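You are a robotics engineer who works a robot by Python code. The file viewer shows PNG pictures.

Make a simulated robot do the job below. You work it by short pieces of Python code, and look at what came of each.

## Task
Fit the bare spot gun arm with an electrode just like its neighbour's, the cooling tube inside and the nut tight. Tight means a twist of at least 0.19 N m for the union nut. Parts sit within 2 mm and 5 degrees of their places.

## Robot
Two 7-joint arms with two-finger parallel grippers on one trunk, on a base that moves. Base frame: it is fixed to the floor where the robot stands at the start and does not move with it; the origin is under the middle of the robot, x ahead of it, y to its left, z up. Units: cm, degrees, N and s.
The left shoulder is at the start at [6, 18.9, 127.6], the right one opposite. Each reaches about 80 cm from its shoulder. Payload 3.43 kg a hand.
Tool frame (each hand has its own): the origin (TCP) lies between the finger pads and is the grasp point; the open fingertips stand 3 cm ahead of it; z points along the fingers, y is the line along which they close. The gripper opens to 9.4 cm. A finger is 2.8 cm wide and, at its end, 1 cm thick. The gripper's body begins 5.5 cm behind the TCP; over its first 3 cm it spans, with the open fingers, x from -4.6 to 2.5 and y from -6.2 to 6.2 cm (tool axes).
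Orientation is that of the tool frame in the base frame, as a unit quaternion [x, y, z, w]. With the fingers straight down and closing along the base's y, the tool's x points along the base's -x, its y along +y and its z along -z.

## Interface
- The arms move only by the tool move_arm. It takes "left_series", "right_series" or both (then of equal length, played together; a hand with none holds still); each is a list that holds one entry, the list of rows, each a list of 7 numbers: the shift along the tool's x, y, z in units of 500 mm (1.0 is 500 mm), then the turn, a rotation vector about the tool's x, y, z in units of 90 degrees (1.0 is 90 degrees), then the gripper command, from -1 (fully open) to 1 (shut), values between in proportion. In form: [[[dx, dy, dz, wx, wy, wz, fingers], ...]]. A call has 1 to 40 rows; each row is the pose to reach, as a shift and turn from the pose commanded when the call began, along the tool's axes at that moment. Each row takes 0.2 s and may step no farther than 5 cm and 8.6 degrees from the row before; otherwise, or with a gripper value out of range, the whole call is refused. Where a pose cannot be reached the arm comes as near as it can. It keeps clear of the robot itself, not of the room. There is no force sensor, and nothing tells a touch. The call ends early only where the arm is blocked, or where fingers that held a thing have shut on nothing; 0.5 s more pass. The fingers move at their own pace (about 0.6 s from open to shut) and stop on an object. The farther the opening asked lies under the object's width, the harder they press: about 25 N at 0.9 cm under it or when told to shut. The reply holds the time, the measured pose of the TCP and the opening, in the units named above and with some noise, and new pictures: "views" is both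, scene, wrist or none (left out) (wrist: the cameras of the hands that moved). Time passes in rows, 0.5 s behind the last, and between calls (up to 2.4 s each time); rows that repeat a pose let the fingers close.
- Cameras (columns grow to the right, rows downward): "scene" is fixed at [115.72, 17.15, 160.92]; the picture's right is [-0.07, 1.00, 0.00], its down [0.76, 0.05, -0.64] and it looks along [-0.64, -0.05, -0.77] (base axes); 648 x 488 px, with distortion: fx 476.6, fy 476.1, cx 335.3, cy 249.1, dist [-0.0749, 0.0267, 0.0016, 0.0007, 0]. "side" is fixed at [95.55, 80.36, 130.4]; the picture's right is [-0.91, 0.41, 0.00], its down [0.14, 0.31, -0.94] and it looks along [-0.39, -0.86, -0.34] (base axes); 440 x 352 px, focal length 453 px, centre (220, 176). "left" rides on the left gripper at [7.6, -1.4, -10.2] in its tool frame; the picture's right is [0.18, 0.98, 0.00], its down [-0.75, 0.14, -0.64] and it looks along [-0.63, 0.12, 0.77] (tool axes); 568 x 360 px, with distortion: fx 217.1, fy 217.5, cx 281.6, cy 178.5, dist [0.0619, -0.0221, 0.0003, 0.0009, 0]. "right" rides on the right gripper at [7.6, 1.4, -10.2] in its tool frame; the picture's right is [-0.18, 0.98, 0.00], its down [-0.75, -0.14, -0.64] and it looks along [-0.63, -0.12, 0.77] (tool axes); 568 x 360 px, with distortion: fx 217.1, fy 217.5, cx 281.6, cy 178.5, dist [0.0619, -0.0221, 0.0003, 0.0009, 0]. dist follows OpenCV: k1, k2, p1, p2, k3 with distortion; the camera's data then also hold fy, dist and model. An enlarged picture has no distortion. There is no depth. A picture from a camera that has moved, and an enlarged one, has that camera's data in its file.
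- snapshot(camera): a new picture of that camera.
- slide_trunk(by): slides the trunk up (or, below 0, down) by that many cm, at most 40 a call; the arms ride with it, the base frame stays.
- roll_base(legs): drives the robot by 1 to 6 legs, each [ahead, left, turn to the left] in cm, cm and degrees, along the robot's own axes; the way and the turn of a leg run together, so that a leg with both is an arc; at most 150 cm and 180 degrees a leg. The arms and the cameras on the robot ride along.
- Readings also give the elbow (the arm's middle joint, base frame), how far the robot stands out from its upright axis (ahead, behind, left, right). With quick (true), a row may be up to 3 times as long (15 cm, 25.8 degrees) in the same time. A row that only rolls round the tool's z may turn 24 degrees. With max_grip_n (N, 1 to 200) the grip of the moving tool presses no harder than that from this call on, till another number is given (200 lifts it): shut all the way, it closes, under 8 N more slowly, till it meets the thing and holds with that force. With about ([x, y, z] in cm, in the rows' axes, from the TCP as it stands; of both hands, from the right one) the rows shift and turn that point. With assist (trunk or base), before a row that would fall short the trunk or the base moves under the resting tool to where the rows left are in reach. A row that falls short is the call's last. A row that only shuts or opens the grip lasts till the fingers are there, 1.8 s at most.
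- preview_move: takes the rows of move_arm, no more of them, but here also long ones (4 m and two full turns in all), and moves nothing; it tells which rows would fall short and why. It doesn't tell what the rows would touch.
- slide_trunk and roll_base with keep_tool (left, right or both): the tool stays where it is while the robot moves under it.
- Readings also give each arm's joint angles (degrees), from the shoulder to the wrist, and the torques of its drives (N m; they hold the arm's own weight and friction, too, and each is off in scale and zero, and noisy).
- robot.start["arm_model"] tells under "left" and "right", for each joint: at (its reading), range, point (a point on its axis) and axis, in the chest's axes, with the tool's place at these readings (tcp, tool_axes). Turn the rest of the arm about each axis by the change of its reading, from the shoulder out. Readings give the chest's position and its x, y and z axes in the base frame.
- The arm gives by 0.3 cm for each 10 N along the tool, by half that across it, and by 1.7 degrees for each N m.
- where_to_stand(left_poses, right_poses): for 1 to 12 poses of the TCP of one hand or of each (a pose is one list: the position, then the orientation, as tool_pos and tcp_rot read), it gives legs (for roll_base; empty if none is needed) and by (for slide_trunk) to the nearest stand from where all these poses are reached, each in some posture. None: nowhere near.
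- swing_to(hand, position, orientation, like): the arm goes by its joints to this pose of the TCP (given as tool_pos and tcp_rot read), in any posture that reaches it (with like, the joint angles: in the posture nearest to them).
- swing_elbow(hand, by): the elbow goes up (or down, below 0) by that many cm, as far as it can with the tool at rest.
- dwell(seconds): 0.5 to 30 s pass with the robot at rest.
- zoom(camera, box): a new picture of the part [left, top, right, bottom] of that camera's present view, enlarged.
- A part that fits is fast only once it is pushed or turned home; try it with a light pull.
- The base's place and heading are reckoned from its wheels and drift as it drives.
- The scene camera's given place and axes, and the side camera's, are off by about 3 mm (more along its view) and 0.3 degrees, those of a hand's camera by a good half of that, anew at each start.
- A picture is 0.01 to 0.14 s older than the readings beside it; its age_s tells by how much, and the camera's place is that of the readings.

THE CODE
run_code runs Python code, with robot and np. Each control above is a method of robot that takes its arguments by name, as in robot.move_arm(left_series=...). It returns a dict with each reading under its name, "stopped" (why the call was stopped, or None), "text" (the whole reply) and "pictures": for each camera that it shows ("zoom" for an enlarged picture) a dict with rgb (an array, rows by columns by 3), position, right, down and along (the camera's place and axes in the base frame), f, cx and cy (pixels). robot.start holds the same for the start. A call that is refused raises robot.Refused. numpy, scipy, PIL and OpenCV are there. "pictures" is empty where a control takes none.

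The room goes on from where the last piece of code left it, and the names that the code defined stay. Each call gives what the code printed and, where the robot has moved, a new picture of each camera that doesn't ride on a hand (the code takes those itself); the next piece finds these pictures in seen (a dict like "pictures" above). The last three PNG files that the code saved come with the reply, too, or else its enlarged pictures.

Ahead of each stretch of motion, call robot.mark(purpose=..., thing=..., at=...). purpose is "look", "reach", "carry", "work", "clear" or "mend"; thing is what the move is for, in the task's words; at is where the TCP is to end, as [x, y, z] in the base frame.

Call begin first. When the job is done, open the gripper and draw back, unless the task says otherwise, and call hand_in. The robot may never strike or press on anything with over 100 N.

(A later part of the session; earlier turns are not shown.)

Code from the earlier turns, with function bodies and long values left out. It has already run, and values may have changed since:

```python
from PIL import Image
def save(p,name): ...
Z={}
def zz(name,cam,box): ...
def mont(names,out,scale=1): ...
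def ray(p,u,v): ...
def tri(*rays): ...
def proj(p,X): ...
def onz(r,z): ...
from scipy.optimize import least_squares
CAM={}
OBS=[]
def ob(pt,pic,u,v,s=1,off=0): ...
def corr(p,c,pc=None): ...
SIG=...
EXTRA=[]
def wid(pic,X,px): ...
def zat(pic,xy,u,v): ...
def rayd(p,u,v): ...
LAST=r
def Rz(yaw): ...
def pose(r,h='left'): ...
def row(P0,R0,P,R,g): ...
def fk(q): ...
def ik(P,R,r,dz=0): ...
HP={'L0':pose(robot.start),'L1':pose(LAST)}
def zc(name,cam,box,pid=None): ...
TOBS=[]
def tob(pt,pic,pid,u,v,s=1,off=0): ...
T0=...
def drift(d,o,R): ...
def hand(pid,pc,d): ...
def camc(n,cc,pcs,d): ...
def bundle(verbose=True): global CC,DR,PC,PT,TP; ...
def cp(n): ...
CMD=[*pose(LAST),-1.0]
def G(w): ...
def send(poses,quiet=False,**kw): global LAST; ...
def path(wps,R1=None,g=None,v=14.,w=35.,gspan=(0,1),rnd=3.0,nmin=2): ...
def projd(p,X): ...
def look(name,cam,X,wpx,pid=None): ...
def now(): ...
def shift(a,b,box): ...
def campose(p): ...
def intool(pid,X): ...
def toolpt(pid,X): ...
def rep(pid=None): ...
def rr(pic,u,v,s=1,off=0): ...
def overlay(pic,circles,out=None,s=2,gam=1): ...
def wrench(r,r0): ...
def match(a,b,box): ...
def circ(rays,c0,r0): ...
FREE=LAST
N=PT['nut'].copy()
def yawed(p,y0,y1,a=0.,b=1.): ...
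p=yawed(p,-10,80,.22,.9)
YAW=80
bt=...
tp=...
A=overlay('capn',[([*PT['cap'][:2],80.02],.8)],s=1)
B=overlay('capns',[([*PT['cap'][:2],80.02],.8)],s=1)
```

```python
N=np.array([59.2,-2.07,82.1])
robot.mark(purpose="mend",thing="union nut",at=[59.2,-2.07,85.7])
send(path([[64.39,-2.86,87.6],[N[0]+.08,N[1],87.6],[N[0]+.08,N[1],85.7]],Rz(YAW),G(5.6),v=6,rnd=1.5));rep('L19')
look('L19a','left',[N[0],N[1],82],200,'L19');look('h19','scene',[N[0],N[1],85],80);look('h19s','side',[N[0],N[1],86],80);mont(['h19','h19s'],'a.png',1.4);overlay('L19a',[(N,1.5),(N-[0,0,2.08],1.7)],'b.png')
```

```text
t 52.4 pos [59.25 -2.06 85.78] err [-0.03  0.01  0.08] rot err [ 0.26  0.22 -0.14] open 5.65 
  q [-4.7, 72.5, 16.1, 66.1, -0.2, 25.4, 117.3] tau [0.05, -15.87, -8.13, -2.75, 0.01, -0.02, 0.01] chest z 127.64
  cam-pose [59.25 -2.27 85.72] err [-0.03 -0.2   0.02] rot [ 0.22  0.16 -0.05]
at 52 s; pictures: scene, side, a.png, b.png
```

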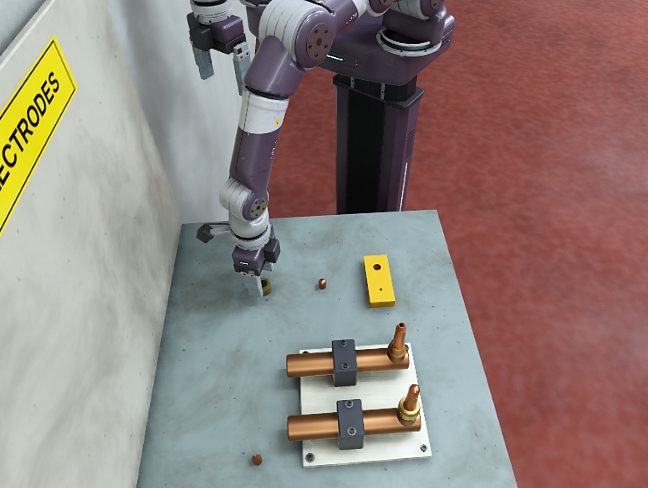

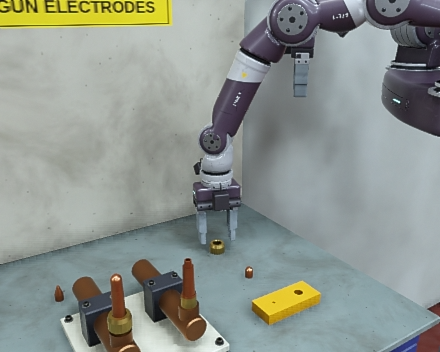

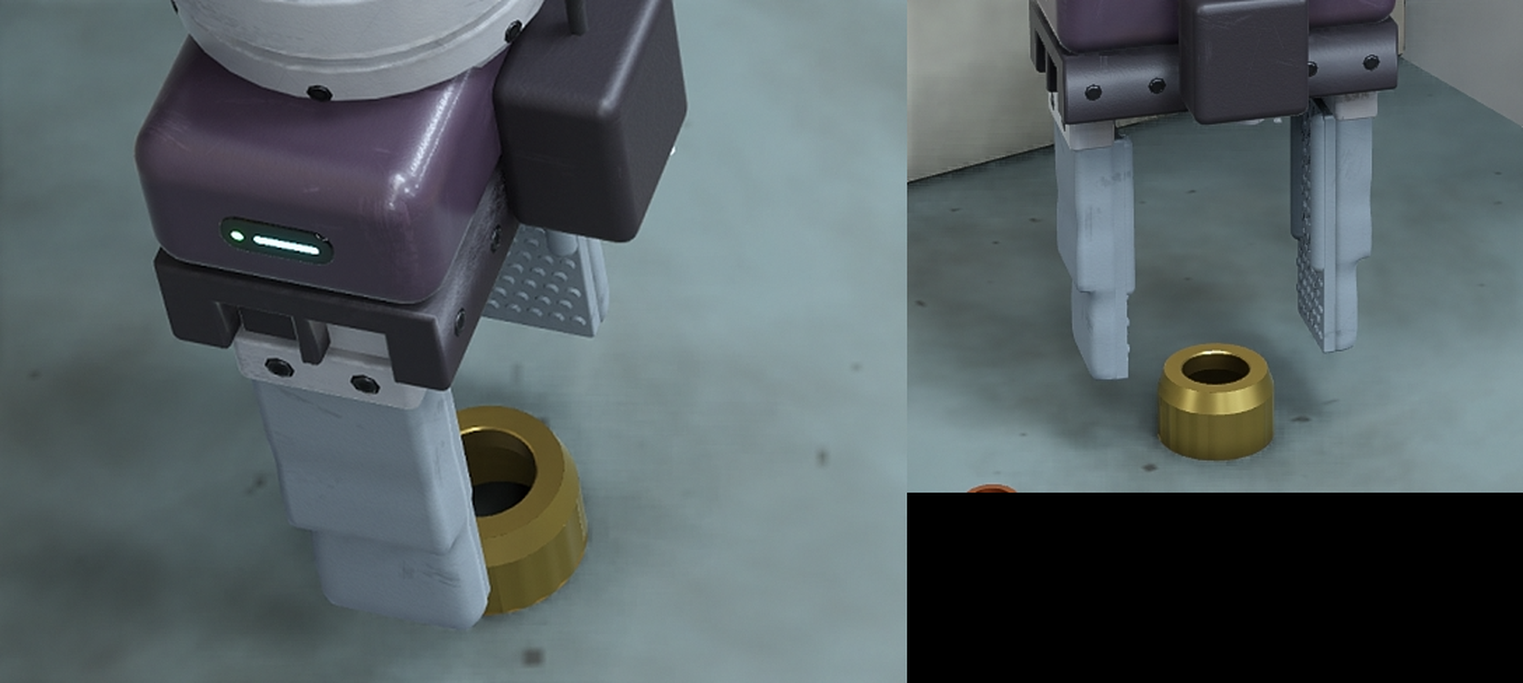

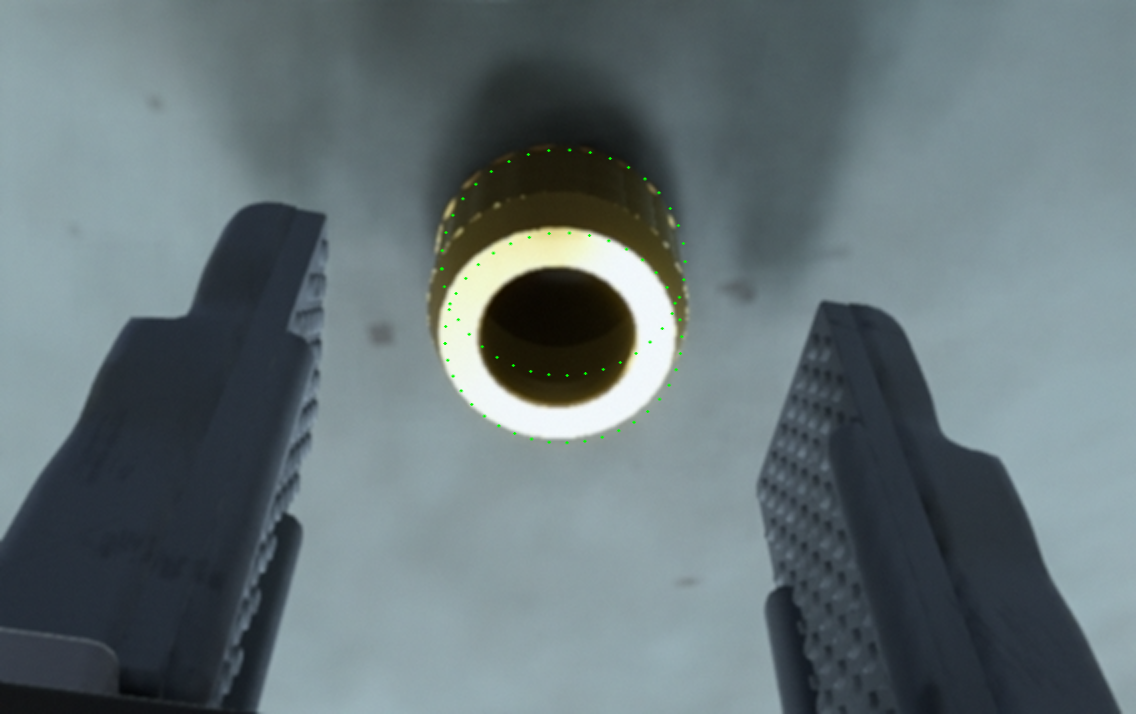

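```python
ob('nut2','L19a',558,333,2);ob('nut2','h19s',1216,367.5,1.4,648);ob('nut2','h19',487,470,1.4)
ob('spot1','L19a',381,333.5,2);ob('spot1','h19',533,657,1.4);ob('spot1','h19s',1149.5,467.5,1.4,648)
tob('f1','h19s','L19',1093,92.5,1.4,648);tob('f2','h19s','L19',1157.5,85.5,1.4,648);tob('f4','h19s','L19',1371.5,62.5,1.4,648);tob('f1','h19','L19',460.5,320.5,1.4);tob('f2','h19','L19',496,238,1.4)
bundle(False);print(PC['L19'].round(2),PT['nut2'],intool('L19',PT['nut2']),toolpt('L19',[0,0,0]),toolpt('L19',[0,0,3]),CC['left'].round(2))
for y in(-1,1):print(proj(cp('L19a'),toolpt('L19',[1.36,y*2.89,3]))*2+.5,proj(cp('h19'),toolpt('L19',[-1.36,y*2.89,3]))*1.4+.2,(proj(cp('h19s'),toolpt('L19',[-1.36,y*2.89,3]))+[648,0])*1.4+.2)
print(proj(cp('L19a'),toolpt('L19',[-1.36,2.89,3]))*2+.5)
```

```text
[-0.01  0.06  0.04 -0.   -0.05 -0.02] [59.24658037 -2.02348585 82.06481791] [-0.17390594  0.00997252  3.69394011] [59.23299987 -2.21012283 85.75812517] [59.22731026 -2.1990232  82.75815109] [ 0.09  0.24  0.01  0.02 -0.07  0.02]
[329.81874697 205.09519908] [487.52970584 589.30496715] [1128.13365137  378.9522375 ]
[822.19125328 291.73052695] [591.28669607 337.663089  ] [1323.65680178  353.62848321]
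[757.36518047 477.12821006]
at 52 s; pictures: none, as the robot has not moved
```

```python
T0.update(uA=[-1.36,-2.89,3],uB=[1.36,-2.89,3],uC=[-1.36,2.89,3],uD=[1.36,2.89,3])
tob('uB','L19a','L19',326,214,2);tob('uD','L19a','L19',823,301,2);tob('uC','L19a','L19',757,487,2)
tob('uC','h19','L19',592,337,1.4);tob('uA','h19s','L19',1128,378,1.4,648);tob('uC','h19s','L19',1324,352,1.4,648)
def bundle(verbose=True):
    global CC,PC,PT,TP,DR
    cams=list(SIG);poses=sorted({CAM[o[1]][1] for o in OBS if CAM[o[1]][1]}|{o[2] for o in TOBS});pts=sorted({o[0] for o in OBS});tps=sorted({o[0] for o in TOBS})
    x0=[DR]+[CC[c] for c in cams]+[PC.get(c,np.zeros(6)) for c in poses]
    for n in pts: x0.append(PT[n] if n in PT else tri(*[ray(cp(o[1]),o[2],o[3]) for o in OBS if o[0]==n])[0])
    for n in tps: x0.append(TP.get(n,np.array(T0[n],float)))
    x0=np.concatenate(x0)
    def un(x):
        d=x[:3];k=3
        cc={c:x[k+6*i:k+6*i+6] for i,c in enumerate(cams)};k+=6*len(cams)
        pc={c:x[k+6*i:k+6*i+6] for i,c in enumerate(poses)};k+=6*len(poses)
        pt={c:x[k+3*i:k+3*i+3] for i,c in enumerate(pts)};k+=3*len(pts)
        tp={c:x[k+3*i:k+3*i+3] for i,c in enumerate(tps)}
        return d,cc,pc,pt,tp
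    def f(x):
        d,cc,pc,pt,tp=un(x);r=[];cache={}
        def C(pic):
            if pic not in cache: cache[pic]=camc(pic,cc,pc,d)
            return cache[pic]
        for n,pic,u,v in OBS: r+=list(proj(C(pic),pt[n])-[u,v])
        for n,pic,pid,u,v in TOBS:
            P,R=hand(pid,pc[pid],d);r+=list(proj(C(pic),P+R@tp[n])-[u,v])
        for c in cams:r+=list(cc[c]/SIG[c])
        for c in poses:r+=list(pc[c]/[.07,.07,.07,.12,.12,.12])
        r+=list(d/[2,2,2])
        for e in EXTRA: r+=list(e(cc,pc,pt))
        for a,b,m in [('sA','sB',[-1,1,1]),('tA','tB',[-1,1,1]),('f1','f4',[1,-1,1]),('f2','f3',[1,-1,1]),('uA','uB',[-1,1,1]),('uC','uD',[-1,1,1]),('uA','uC',[1,-1,1]),('uB','uD',[1,-1,1])]:
            r+=list((tp[a]-tp[b]*m)/.015)
        r+=[(tp['tA'][2]-3)/.05,(tp['tA'][1]+4.7)/.1,(tp['tA'][2]-tp['uA'][2])/.02,(tp['tA'][0]-tp['uA'][0])/.02]
        return np.array(r)
    s=least_squares(f,x0,loss='soft_l1',f_scale=2,x_scale='jac',max_nfev=15)
    DR,CC,PC,PT,TP=un(s.x)
    A=OBS+TOBS;rr_=s.fun[:2*len(A)].reshape(-1,2)
    if verbose:
        print('drift',DR.round(2))
        for D in (CC,PC,TP,PT):
            print({c:D[c].round(2).tolist() for c in D})
    print('rms',rr_.std().round(2),[(o[0],o[1],e.round(1)) for o,e in zip(A,rr_) if np.linalg.norm(e)>2])
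bundle();print(intool('L19',PT['nut2']),toolpt('L19',[0,0,0]),toolpt('L19',[0,0,3]))
```

```text
drift [ 0.01 -0.02 -0.49]
{'scene': [0.07, -0.02, -0.43, 0.26, -0.09, 0.11], 'side': [0.05, 0.08, -0.2, 0.02, -0.08, 0.13], 'left': [0.11, 0.14, 0.01, -0.01, -0.08, -0.0], 'right': [0.01, -0.08, 0.17, 0.12, -0.01, 0.08]}
{'L0': [-0.0, -0.01, 0.01, 0.03, -0.01, -0.0], 'L1': [-0.01, -0.04, -0.01, -0.06, -0.01, 0.06], 'L10': [-0.0, -0.01, -0.02, 0.02, 0.0, -0.02], 'L12': [0.05, -0.01, 0.01, -0.0, -0.03, -0.0], 'L19': [-0.04, 0.1, 0.04, -0.0, -0.04, 0.01], 'L2': [-0.02, -0.05, -0.04, -0.01, 0.03, 0.02], 'L4': [0.03, 0.02, 0.01, 0.01, -0.01, 0.0], 'R0': [-0.0, 0.0, -0.02, 0.03, 0.04, -0.03]}
{'f1': [-2.44, -3.94, -6.42], 'f2': [-2.43, -2.16, -6.42], 'f3': [-2.43, 2.16, -6.42], 'f4': [-2.44, 3.94, -6.42], 'sA': [-0.76, 6.34, -4.88], 'sB': [0.76, 6.34, -4.88], 'tA': [-1.36, -4.76, 3.0], 'tB': [1.36, -4.76, 3.01], 'uA': [-1.36, -2.9, 2.99], 'uB': [1.36, -2.91, 2.99], 'uC': [-1.36, 2.9, 2.99], 'uD': [1.36, 2.91, 2.99]}
{'bolt1': [75.02, 15.36, 88.11], 'bolt2': [79.4, 15.99, 88.11], 'bolt4': [90.3, 17.47, 88.11], 'cap': [57.64, 10.18, 81.36], 'cap2': [93.51, 2.3, 82.97], 'collar': [59.13, 22.27, 82.2], 'model': [86.88, 26.11, 96.41], 'nut': [64.33, -2.93, 82.03], 'nut2': [59.2, -2.04, 82.01], 'pb1': [71.8, 26.86, 81.83], 'pb2': [74.36, 8.42, 81.76], 'rBL': [49.88, 23.51, 81.93], 'rBR': [50.57, 18.56, 81.93], 'rFL': [61.77, 25.15, 81.92], 'rFR': [62.46, 20.19, 81.92], 'shank': [53.37, 21.47, 88.03], 'sock': [75.97, 24.61, 89.84], 'spot1': [61.81, -0.94, 79.96], 'spot2': [59.59, 8.25, 79.96], 'spot3': [60.73, 13.89, 79.94], 'spot4': [63.68, 23.84, 79.92], 'tube': [59.13, 22.25, 89.35]}
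rms 0.46 [('nut2', 'L19a', array([0.8, 2.1])), ('nut2', 'h19', array([-3.1,  0.8]))]
[-0.11227932  0.02024061  3.75879235] [59.20303026 -2.16966674 85.76405861] [59.19698652 -2.15858299 82.76408517]
at 52 s; pictures: none, as the robot has not moved
```

```python
S=PT['sock'].copy();KT=tri(rr('t18',499,194,1.4),rr('t18s',1227,76,1.4,648))[0];print(S,KT)
robot.mark(purpose="reach",thing="union nut",at=[59.2,-2.04,83.3])
p=path([[59.29,-1.94,83.25]],g=G(4.3),v=3.5);p+=[(p[-1][0],p[-1][1],1.0)]
r=send(p);rep('L20');look('L20a','left',[N[0],N[1],82],200,'L20')
assert 3.1<r['left_opening']<3.6
robot.mark(purpose="carry",thing="union nut",at=[75.96,24.6,93.2])
p=path([[59.29,-1.94,97],[66,9,101.8],[76.02,24.63,101.8],[76.02,24.63,100.1]],v=11,rnd=5)
send(yawed(p,80,160,.1,.9));YAW=160;P,R=rep('L21');FREE=LAST
look('L21a','left',P-[0,0,3],200,'L21');look('h21','scene',[75.97,24.61,96],70);look('h21s','side',[75.97,24.61,97],73);mont(['h21','h21s'],'a.png',1.4);mont(['L21a'],'b.png',2)
```

```text
[75.96938052 24.60520134 89.83939427] [75.92 24.62 95.95]
t 54.7 pos [59.23 -1.98 83.22] err [-0.06 -0.04 -0.03] rot err [-0.07  0.09 -0.14] open 3.32 
  q [-4.4, 76.9, 15.9, 62.6, 0.2, 24.5, 116.6] tau [0.31, -15.17, -8.35, -2.95, 0.01, 0.15, 0.03] chest z 127.64
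  cam-pose [59.22 -1.9  83.26] err [-0.07  0.04  0.01] rot [-0.06  0.09 -0.2 ]
t 59.3 pos [ 76.    24.68 100.18] err [-0.02  0.05  0.08] rot err [-0.19  0.27  0.19] open 3.32 
  q [31.7, 64.5, 7.7, 59.0, 0.3, 48.8, 160.7] tau [0.07, -17.17, -10.34, -4.62, 0.02, 0.08, 0.02] chest z 127.68
  cam-pose [ 75.87  24.65 100.14] err [-0.15  0.02  0.04] rot [-0.2   0.18  0.11]
at 59 s; pictures: scene, side, a.png, b.png
```

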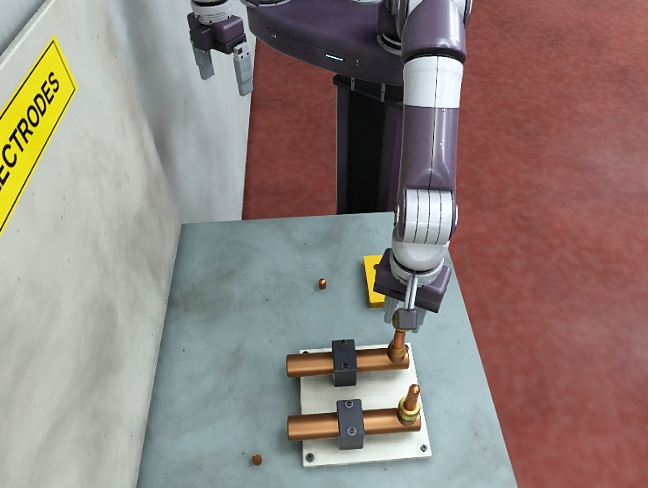

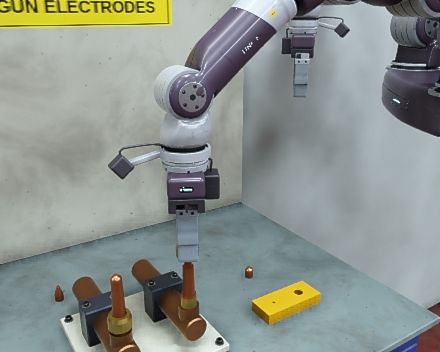

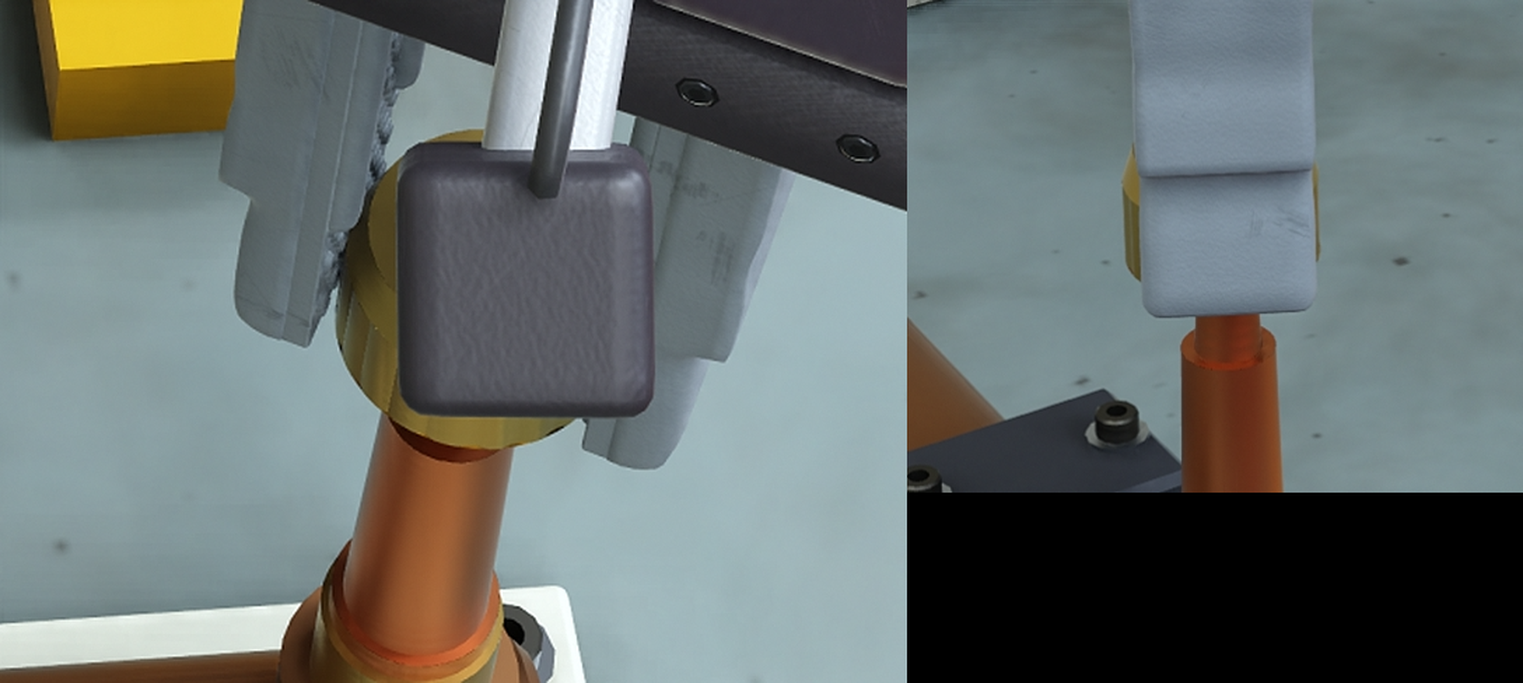

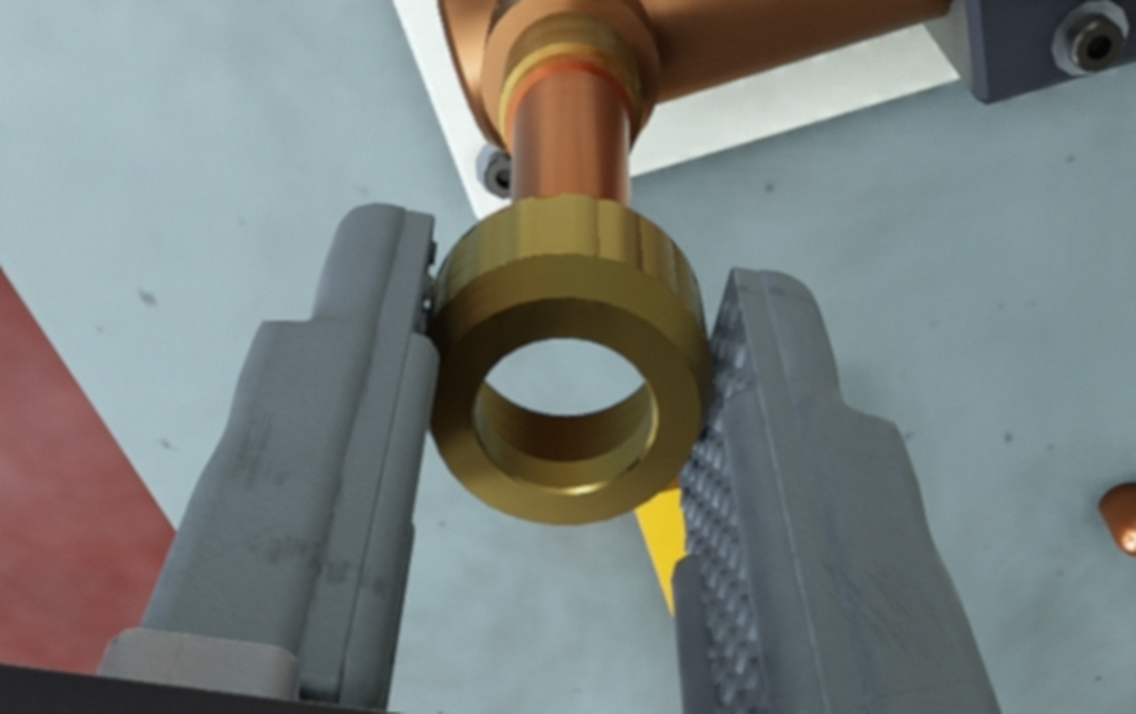

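```python
bt=[rr('h21s',*p,1.4,648) for p in [(1125,259),(1321,258)]]+[rr('h21',*p,1.4) for p in [(335,305),(352,376),(388,419),(480,448),(540,439),(572,420)]]
c=circ(bt,[76,24.6,96.9],1.7);print('bottom',c,intool('L21',c[0][:3]))
o,d=rr('L21a',566,413,2);X=onz((o,d),HP['L21'][0][2]-1.22);print('top by hand cam',X,intool('L21',X))
print(match('L20a','L21a',[230,140,340,260]),Z['L21a']['cx']-Z['L20a']['cx'],Z['L21a']['cy']-Z['L20a']['cy'])
cs=[([S[0],S[1],96.85],1.7),([S[0],S[1],98.92],1.5),(S,1.2)]
A=overlay('h21',cs)[100:750,400:1000];B=overlay('h21s',cs)[50:700,200:700];C2=overlay('L21a',cs)[0:650,350:800]
Image.fromarray(np.concatenate([A,B,C2],1)).save('a.png')
```

```text
bottom (array([75.978, 24.672, 96.859,  1.711]), np.float64(0.025)) [ 0.09672308 -0.07132698  3.28081809]
top by hand cam [76.00696372 24.59853483 98.92026984] [ 0.14522723 -0.00302514  1.21973789]
(np.float64(3.7532347440719604), np.float64(62.602613270282745), np.float32(0.578799)) 2.7999999999999545 33.5
at 59 s; pictures: a.png
```

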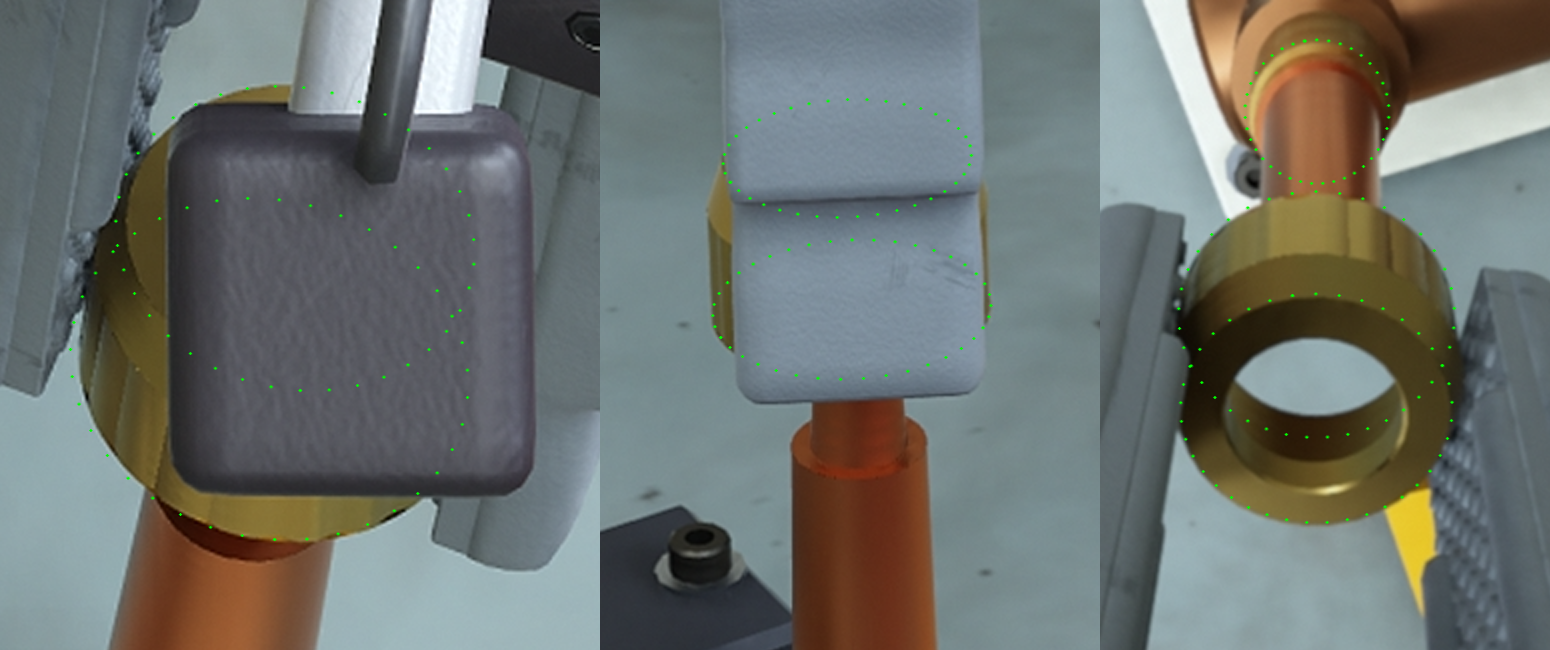

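```python
AX=np.array([76.1,24.58]);OFF=0.11
def at(yaw,z,off=None):
    R=Rz(yaw);return np.r_[AX,z]-R.apply([OFF if off is None else off,0,0]),R
robot.mark(purpose="carry",thing="union nut",at=[75.96,24.6,93.0])
send(path([at(160,95.6)[0]],v=4.5));P,R=rep();w=wrench(LAST,FREE);FREE=LAST
if P[2]-CMD[0][2]<.35:
    send(path([at(160,92.85)[0]],v=2.8));P,R=rep('L22');w=wrench(LAST,FREE)
look('L22a','left',P-[0,0,2],200,'L22');look('h22','scene',[75.97,24.61,92],70);look('h22s','side',[75.97,24.61,92.5],73);mont(['h22','h22s','L22a'],'a.png')
```

```text
t 61.6 pos [75.83 24.59 95.65] err [-0.17 -0.03  0.05] rot err [-0.19  0.27  0.19] open 3.32 
  q [31.6, 70.4, 8.3, 55.4, 0.3, 45.9, 160.7] tau [0.06, -17.22, -10.26, -4.56, 0.0, 0.11, 0.04] chest z 127.68
  cam-pose [75.74 24.49 95.53] err [-0.25 -0.13 -0.07] rot [-0.29  0.18  0.14]
  F on hand [ 0.7  0.  -0.3] M [-0.06  0.12 -0.02]
t 62.9 pos [75.99 24.5  92.93] err [-0.01 -0.12  0.08] rot err [-0.19  0.27  0.19] open 3.32 
  q [31.6, 74.9, 8.0, 52.1, 0.3, 45.0, 160.8] tau [-0.21, -17.87, -9.66, -4.01, 0.03, -0.01, 0.03] chest z 127.68
  cam-pose [75.84 24.52 92.97] err [-0.16 -0.1   0.12] rot [-0.16  0.19  0.11]
  F on hand [ 9.4  0.4 -3.3] M [-0.02  2.06  0.  ]
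at 63 s; pictures: scene, side, a.png
```

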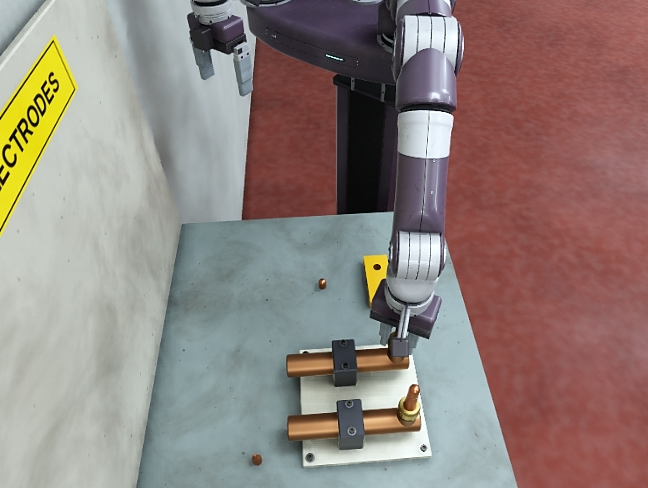

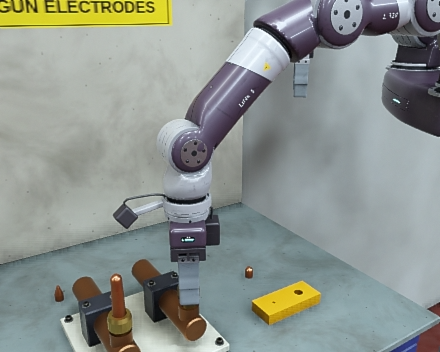

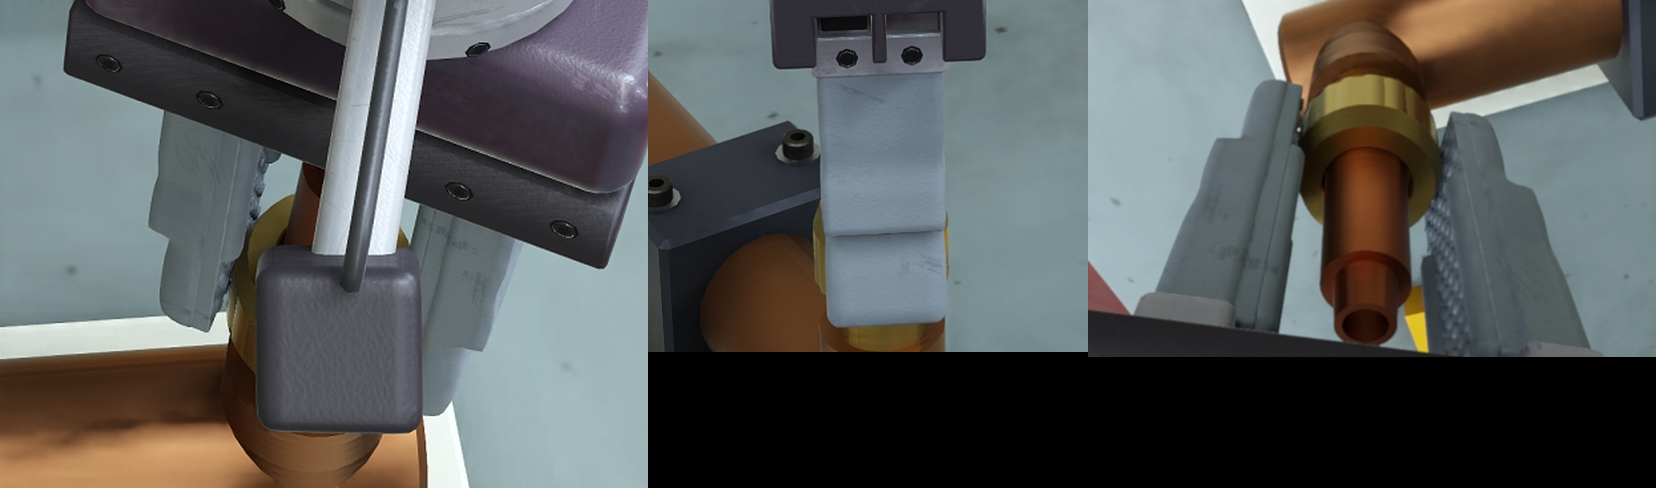

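```python
def force(r,r0):
    q=r['left_joint angles'];p,M,ax,pt=fk(q);C=np.array(r['chest axes']).T
    J=np.array([np.cross(a,(p+M@[0,0,2.5]-o)/100) for a,o in zip(ax,pt)])
    dt=np.array(r['left_joint torques'])-np.array(r0['left_joint torques'])
    W=1/np.array([.3,.5,.3,.3,.3,.3,1])
    w=-np.linalg.lstsq(J*W[:,None],dt*W,rcond=None)[0]
    print('  F on hand',(C@w).round(1),'tau7',r['left_joint torques'][6]);return C@w
force(LAST,FREE)
send(path([at(160,92.25)[0]],v=1,nmin=3));P,R=rep('L23');w=force(LAST,FREE)
look('h23s','side',[75.97,24.61,92.5],73);print(match('h22s','h23s',[165,30,310,300]))
look('L23a','left',P-[0,0,2],200,'L23');mont(['h23s','L23a'],'a.png',1.4)
```

```text
F on hand [ 1.2  0.5 -0.5] tau7 0.03
t 63.8 pos [75.92 24.62 92.62] err [-0.08  0.    0.37] rot err [-0.09  0.13  0.19] open 3.32 
  q [31.6, 75.8, 7.9, 51.4, 0.3, 44.9, 160.7] tau [0.31, -14.64, -8.13, -3.19, -0.02, 0.31, 0.03] chest z 127.69
  cam-pose [75.81 24.7  92.44] err [-0.18  0.08  0.19] rot [-0.19  0.12  0.12]
  F on hand [ 1.1 -0.5  4.3] tau7 0.03
(np.float64(0.027270857244729996), np.float64(15.889550998806953), np.float32(0.980117))
at 64 s; pictures: scene, side, a.png
```

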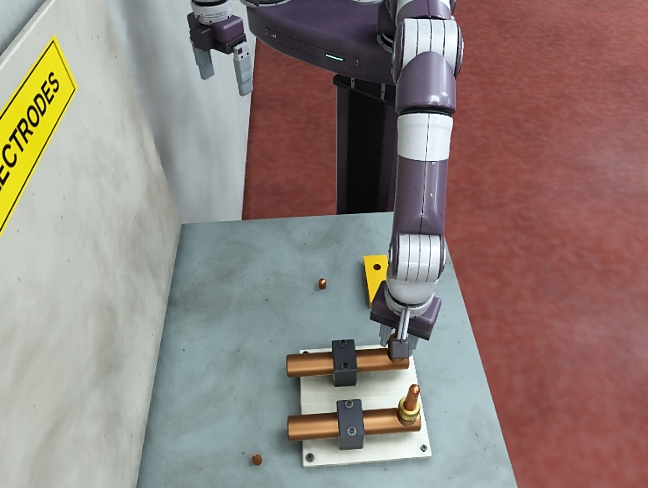

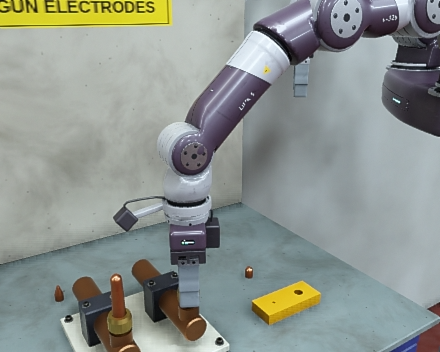

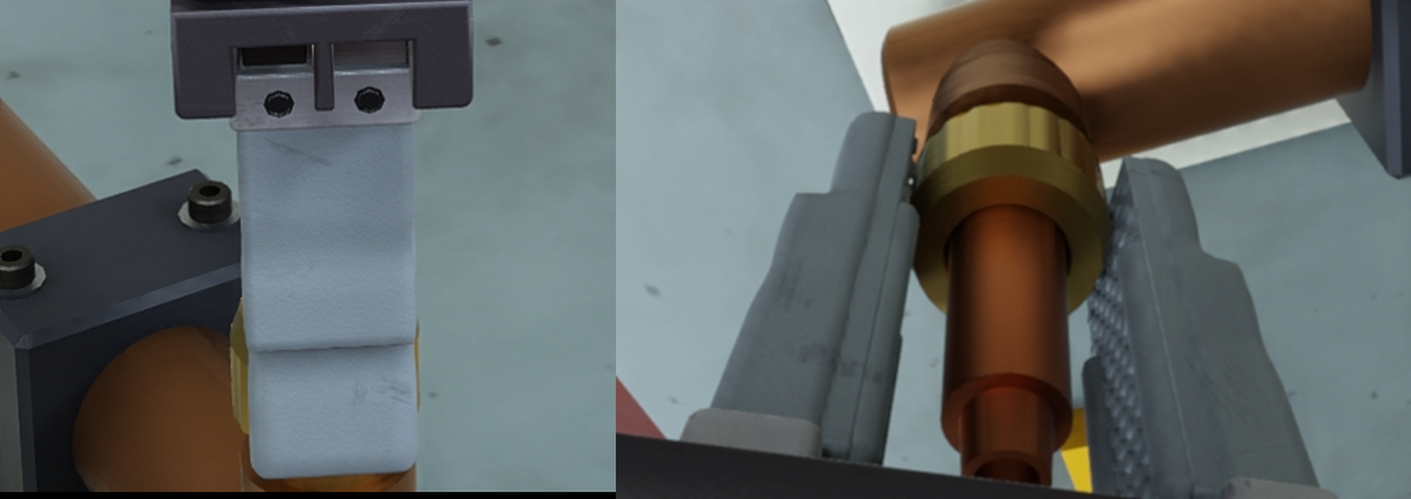

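```python
def turn(y1,z1,g=1.0,step=8.0,**kw):
    global YAW
    n=int(np.ceil(abs(y1-YAW)/step));z0=CMD[0][2]
    p=[(*at(YAW+(y1-YAW)*k/n,z0+(z1-z0)*k/n),g) for k in range(1,n+1)]
    r=send(p,**kw);YAW=y1;return r
robot.mark(purpose="work",thing="union nut",at=[75.96,24.6,92.3])
turn(0,92.15);P,R=rep('L24');force(LAST,FREE)
look('h24s','side',[75.97,24.61,91.5],73);look('h24','scene',[75.97,24.61,92],70)
look('L24a','left',P-[0,0,2],200,'L24');mont(['h24','h24s','L24a'],'a.png')
```

```text
t 68.2 pos [76.1  24.56 92.5 ] err [-0.11 -0.02  0.35] rot err [ 0.23 -0.11  0.46] open 3.32 
  q [31.4, 76.0, 8.7, 49.6, -0.3, 45.5, 1.7] tau [0.28, -13.98, -7.2, -2.58, 0.09, 0.29, -0.02] chest z 127.65
  cam-pose [75.98 24.61 92.39] err [-0.23  0.03  0.24] rot [ 0.3  -0.05  0.52]
  F on hand [ 1.6 -0.4  5.8] tau7 -0.02
at 68 s; pictures: scene, side, a.png
```

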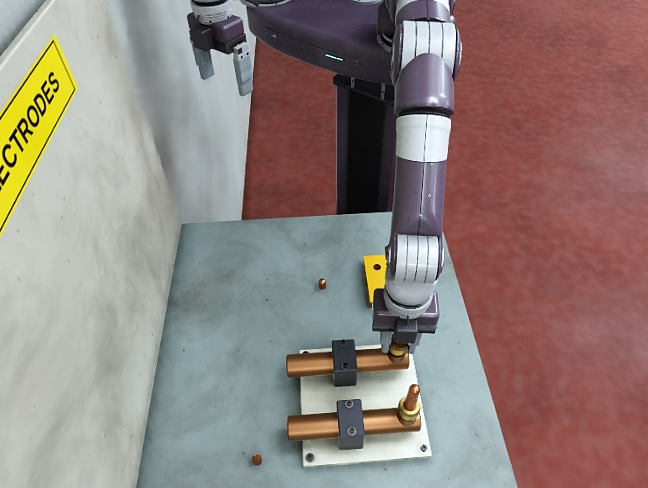

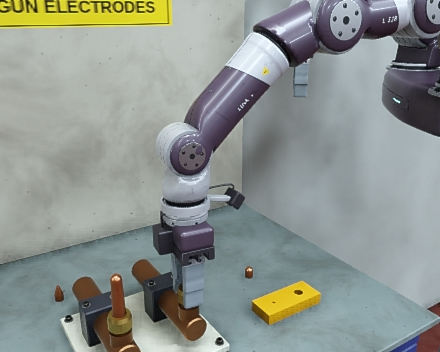

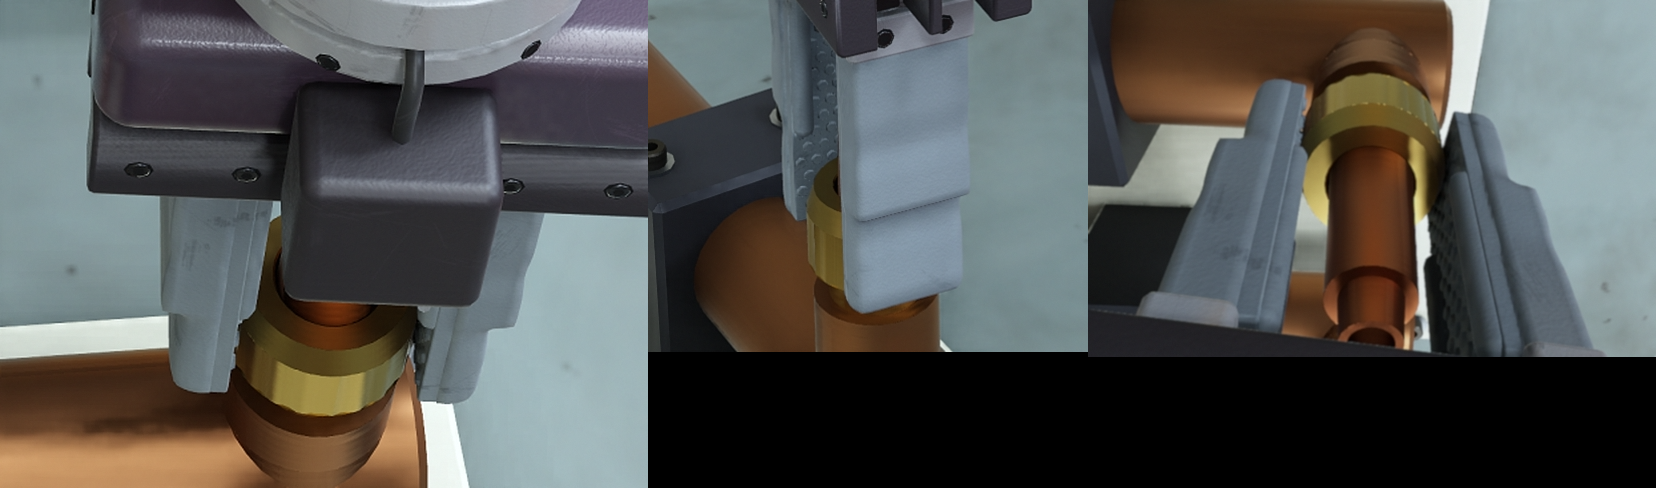

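```python
turn(-162,92.1);P,R=rep('L25');force(LAST,FREE)
look('h25s','side',[75.97,24.61,91.5],73);look('h25','scene',[75.97,24.61,92],70)
look('L25a','left',P-[0,0,2],200,'L25');mont(['h25','h25s','L25a'],'a.png')
print([l for l in LAST['text'].split('\n') if 'allow' in l])
```

```text
t 72.7 pos [75.98 24.46 92.25] err [-0.02 -0.09  0.15] rot err [-0.11 -0.02  0.06] open 3.32 
  q [31.4, 76.8, 5.8, 52.9, 0.1, 44.3, -161.0] tau [-1.29, -15.69, -8.16, -3.13, 0.3, 0.18, 0.01] chest z 127.75
  cam-pose [75.78 24.47 92.44] err [-0.21 -0.07  0.34] rot [-0.11  0.01  0.06]
  F on hand [1.7 2.5 3. ] tau7 0.01
["left joints allow a turn about the tool's z of: [10.0, -330.0]"]
at 73 s; pictures: scene, side, a.png
```

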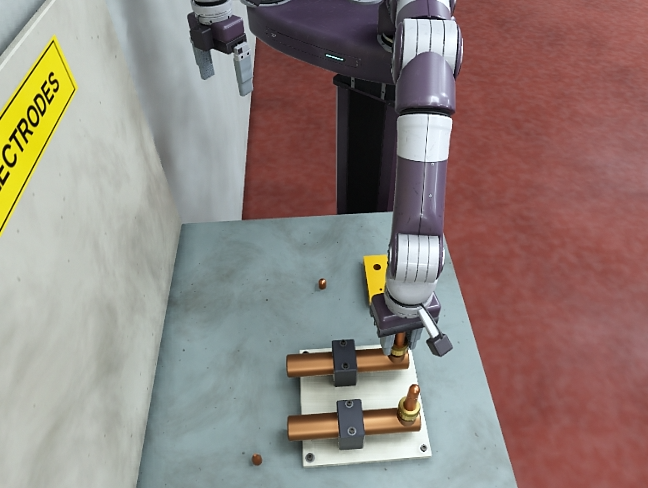

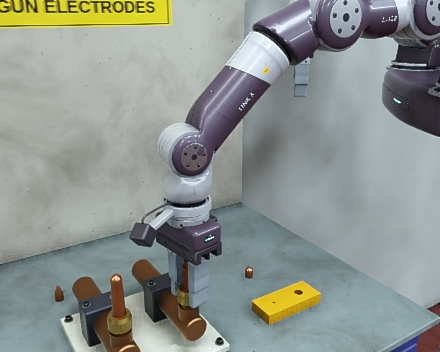

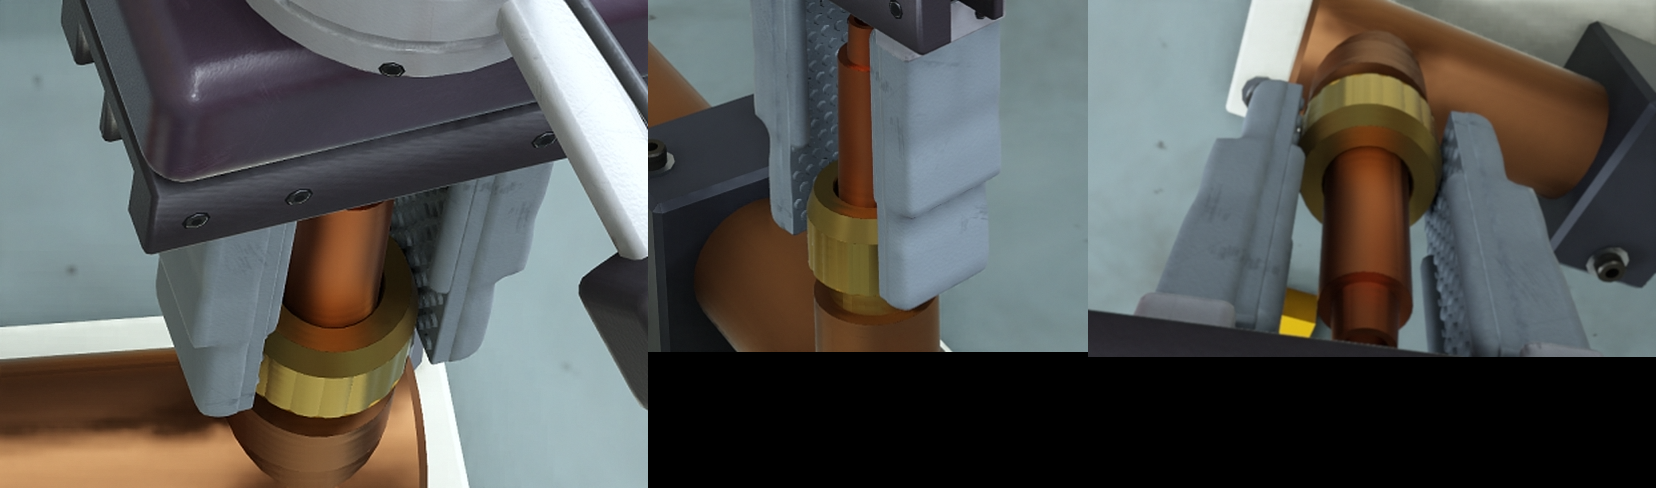

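```python
print(match('h24s','h25s',[155,170,192,275]))
AX=np.array([76.1,24.61]);OFF=0.
def rewind(z,y1=160):
    global YAW
    p=[(*at(YAW,z),G(4.8))]
    send(p,quiet=True)
    n=int(np.ceil(abs(y1-YAW)/23.))
    p=[(*at(YAW+(y1-YAW)*k/n,z),G(4.8)) for k in range(1,n+1)]
    p+=[(p[-1][0],p[-1][1],1.0)]
    r=send(p);YAW=y1;return r
robot.mark(purpose="work",thing="union nut",at=[75.96,24.6,92.2])
rewind(92.3);P,R=rep('L26');force(LAST,FREE)
look('L26a','left',P-[0,0,2],200,'L26')
turn(20,92.2);P,R=rep('L27');force(LAST,FREE)
look('h27s','side',[75.97,24.61,91.5],73);look('L27a','left',P-[0,0,2],200,'L27');mont(['L26a','h27s','L27a'],'a.png')
print(match('h25s','h27s',[155,170,215,290]))
```

```text
(np.float64(0.341465562582016), np.float64(2.5230835378170013), np.float32(0.89262307))
t 77.3 pos [76.18 24.5  92.43] err [ 0.08 -0.11  0.13] rot err [ 0.11 -0.02  0.19] open 3.22 
  q [31.4, 75.7, 8.6, 50.5, -0.2, 45.1, 161.4] tau [-0.84, -16.16, -9.11, -3.67, 0.25, 0.35, -0.03] chest z 127.75
  cam-pose [75.84 24.54 92.36] err [-0.26 -0.07  0.06] rot [0.06 0.04 0.11]
  F on hand [1.5 1.7 1.3] tau7 -0.03
t 81.3 pos [76.19 24.51 92.38] err [ 0.09 -0.1   0.18] rot err [-0.09 -0.13 -0.19] open 3.22 
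  q [31.6, 77.2, 5.3, 53.0, 0.2, 44.3, 20.6] tau [0.24, -14.57, -7.53, -2.81, -0.08, 0.47, 0.0] chest z 127.67
  cam-pose [75.91 24.63 92.33] err [-0.19  0.02  0.13] rot [-0.18 -0.1  -0.06]
  F on hand [ 2.1 -0.4  4.3] tau7 0.0
(np.float64(0.4302419424057007), np.float64(1.877978503704071), np.float32(0.9666215))
at 81 s; pictures: scene, side, a.png
```

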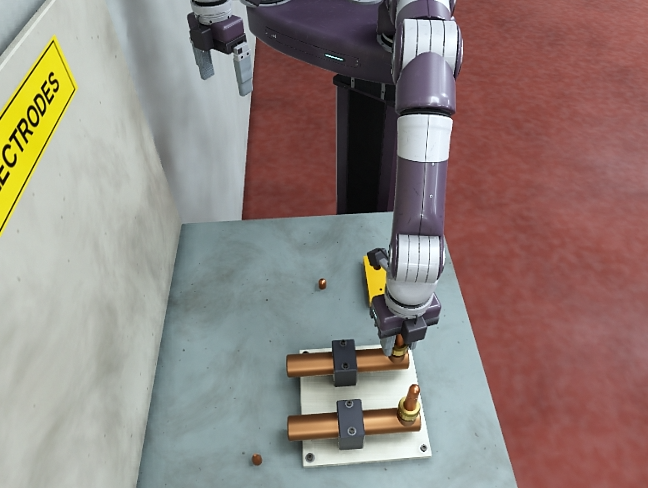

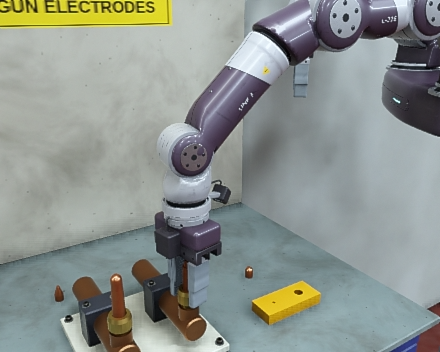

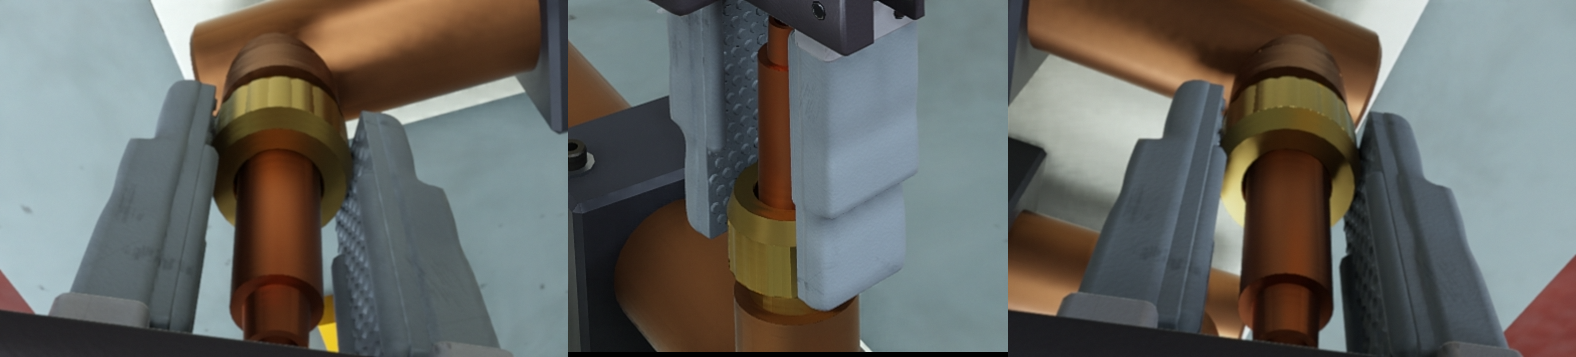

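```python
turn(-162,92.2,step=13);P,R=rep('L28');force(LAST,FREE)
look('h28s','side',[75.97,24.61,91.5],73);look('L28a','left',P-[0,0,2],200,'L28');look('m28s','side',[86.88,26.11,91.5],73)
print(match('h27s','h28s',[155,170,215,290]))
M=PT['model']
A=overlay('h28s',[([S[0],S[1],90.88],1.5),([S[0],S[1],88.78],1.7),([S[0],S[1],88.14],1.6)])[250:704,250:650];B=overlay('m28s',[([M[0],M[1],90.88],1.5),([M[0],M[1],88.78],1.7),([M[0],M[1],88.14],1.6)])[250:704,250:650]
Image.fromarray(np.concatenate([A,B],1)).resize((1400,794)).save('a.png')
```

```text
t 84.4 pos [76.04 24.58 92.3 ] err [-0.06 -0.03  0.1 ] rot err [0.21 0.15 0.19] open 3.22 
  q [31.4, 76.6, 7.1, 51.3, -0.2, 45.0, -160.7] tau [0.23, -15.54, -8.41, -3.03, -0.06, 0.57, 0.01] chest z 127.67
  cam-pose [75.99 24.6  92.24] err [-0.11 -0.01  0.04] rot [0.13 0.18 0.14]
  F on hand [ 2.7 -0.4  1.8] tau7 0.01
(np.float64(0.021565288305282593), np.float64(2.580508768558502), np.float32(0.95908505))
at 84 s; pictures: scene, side, a.png
```

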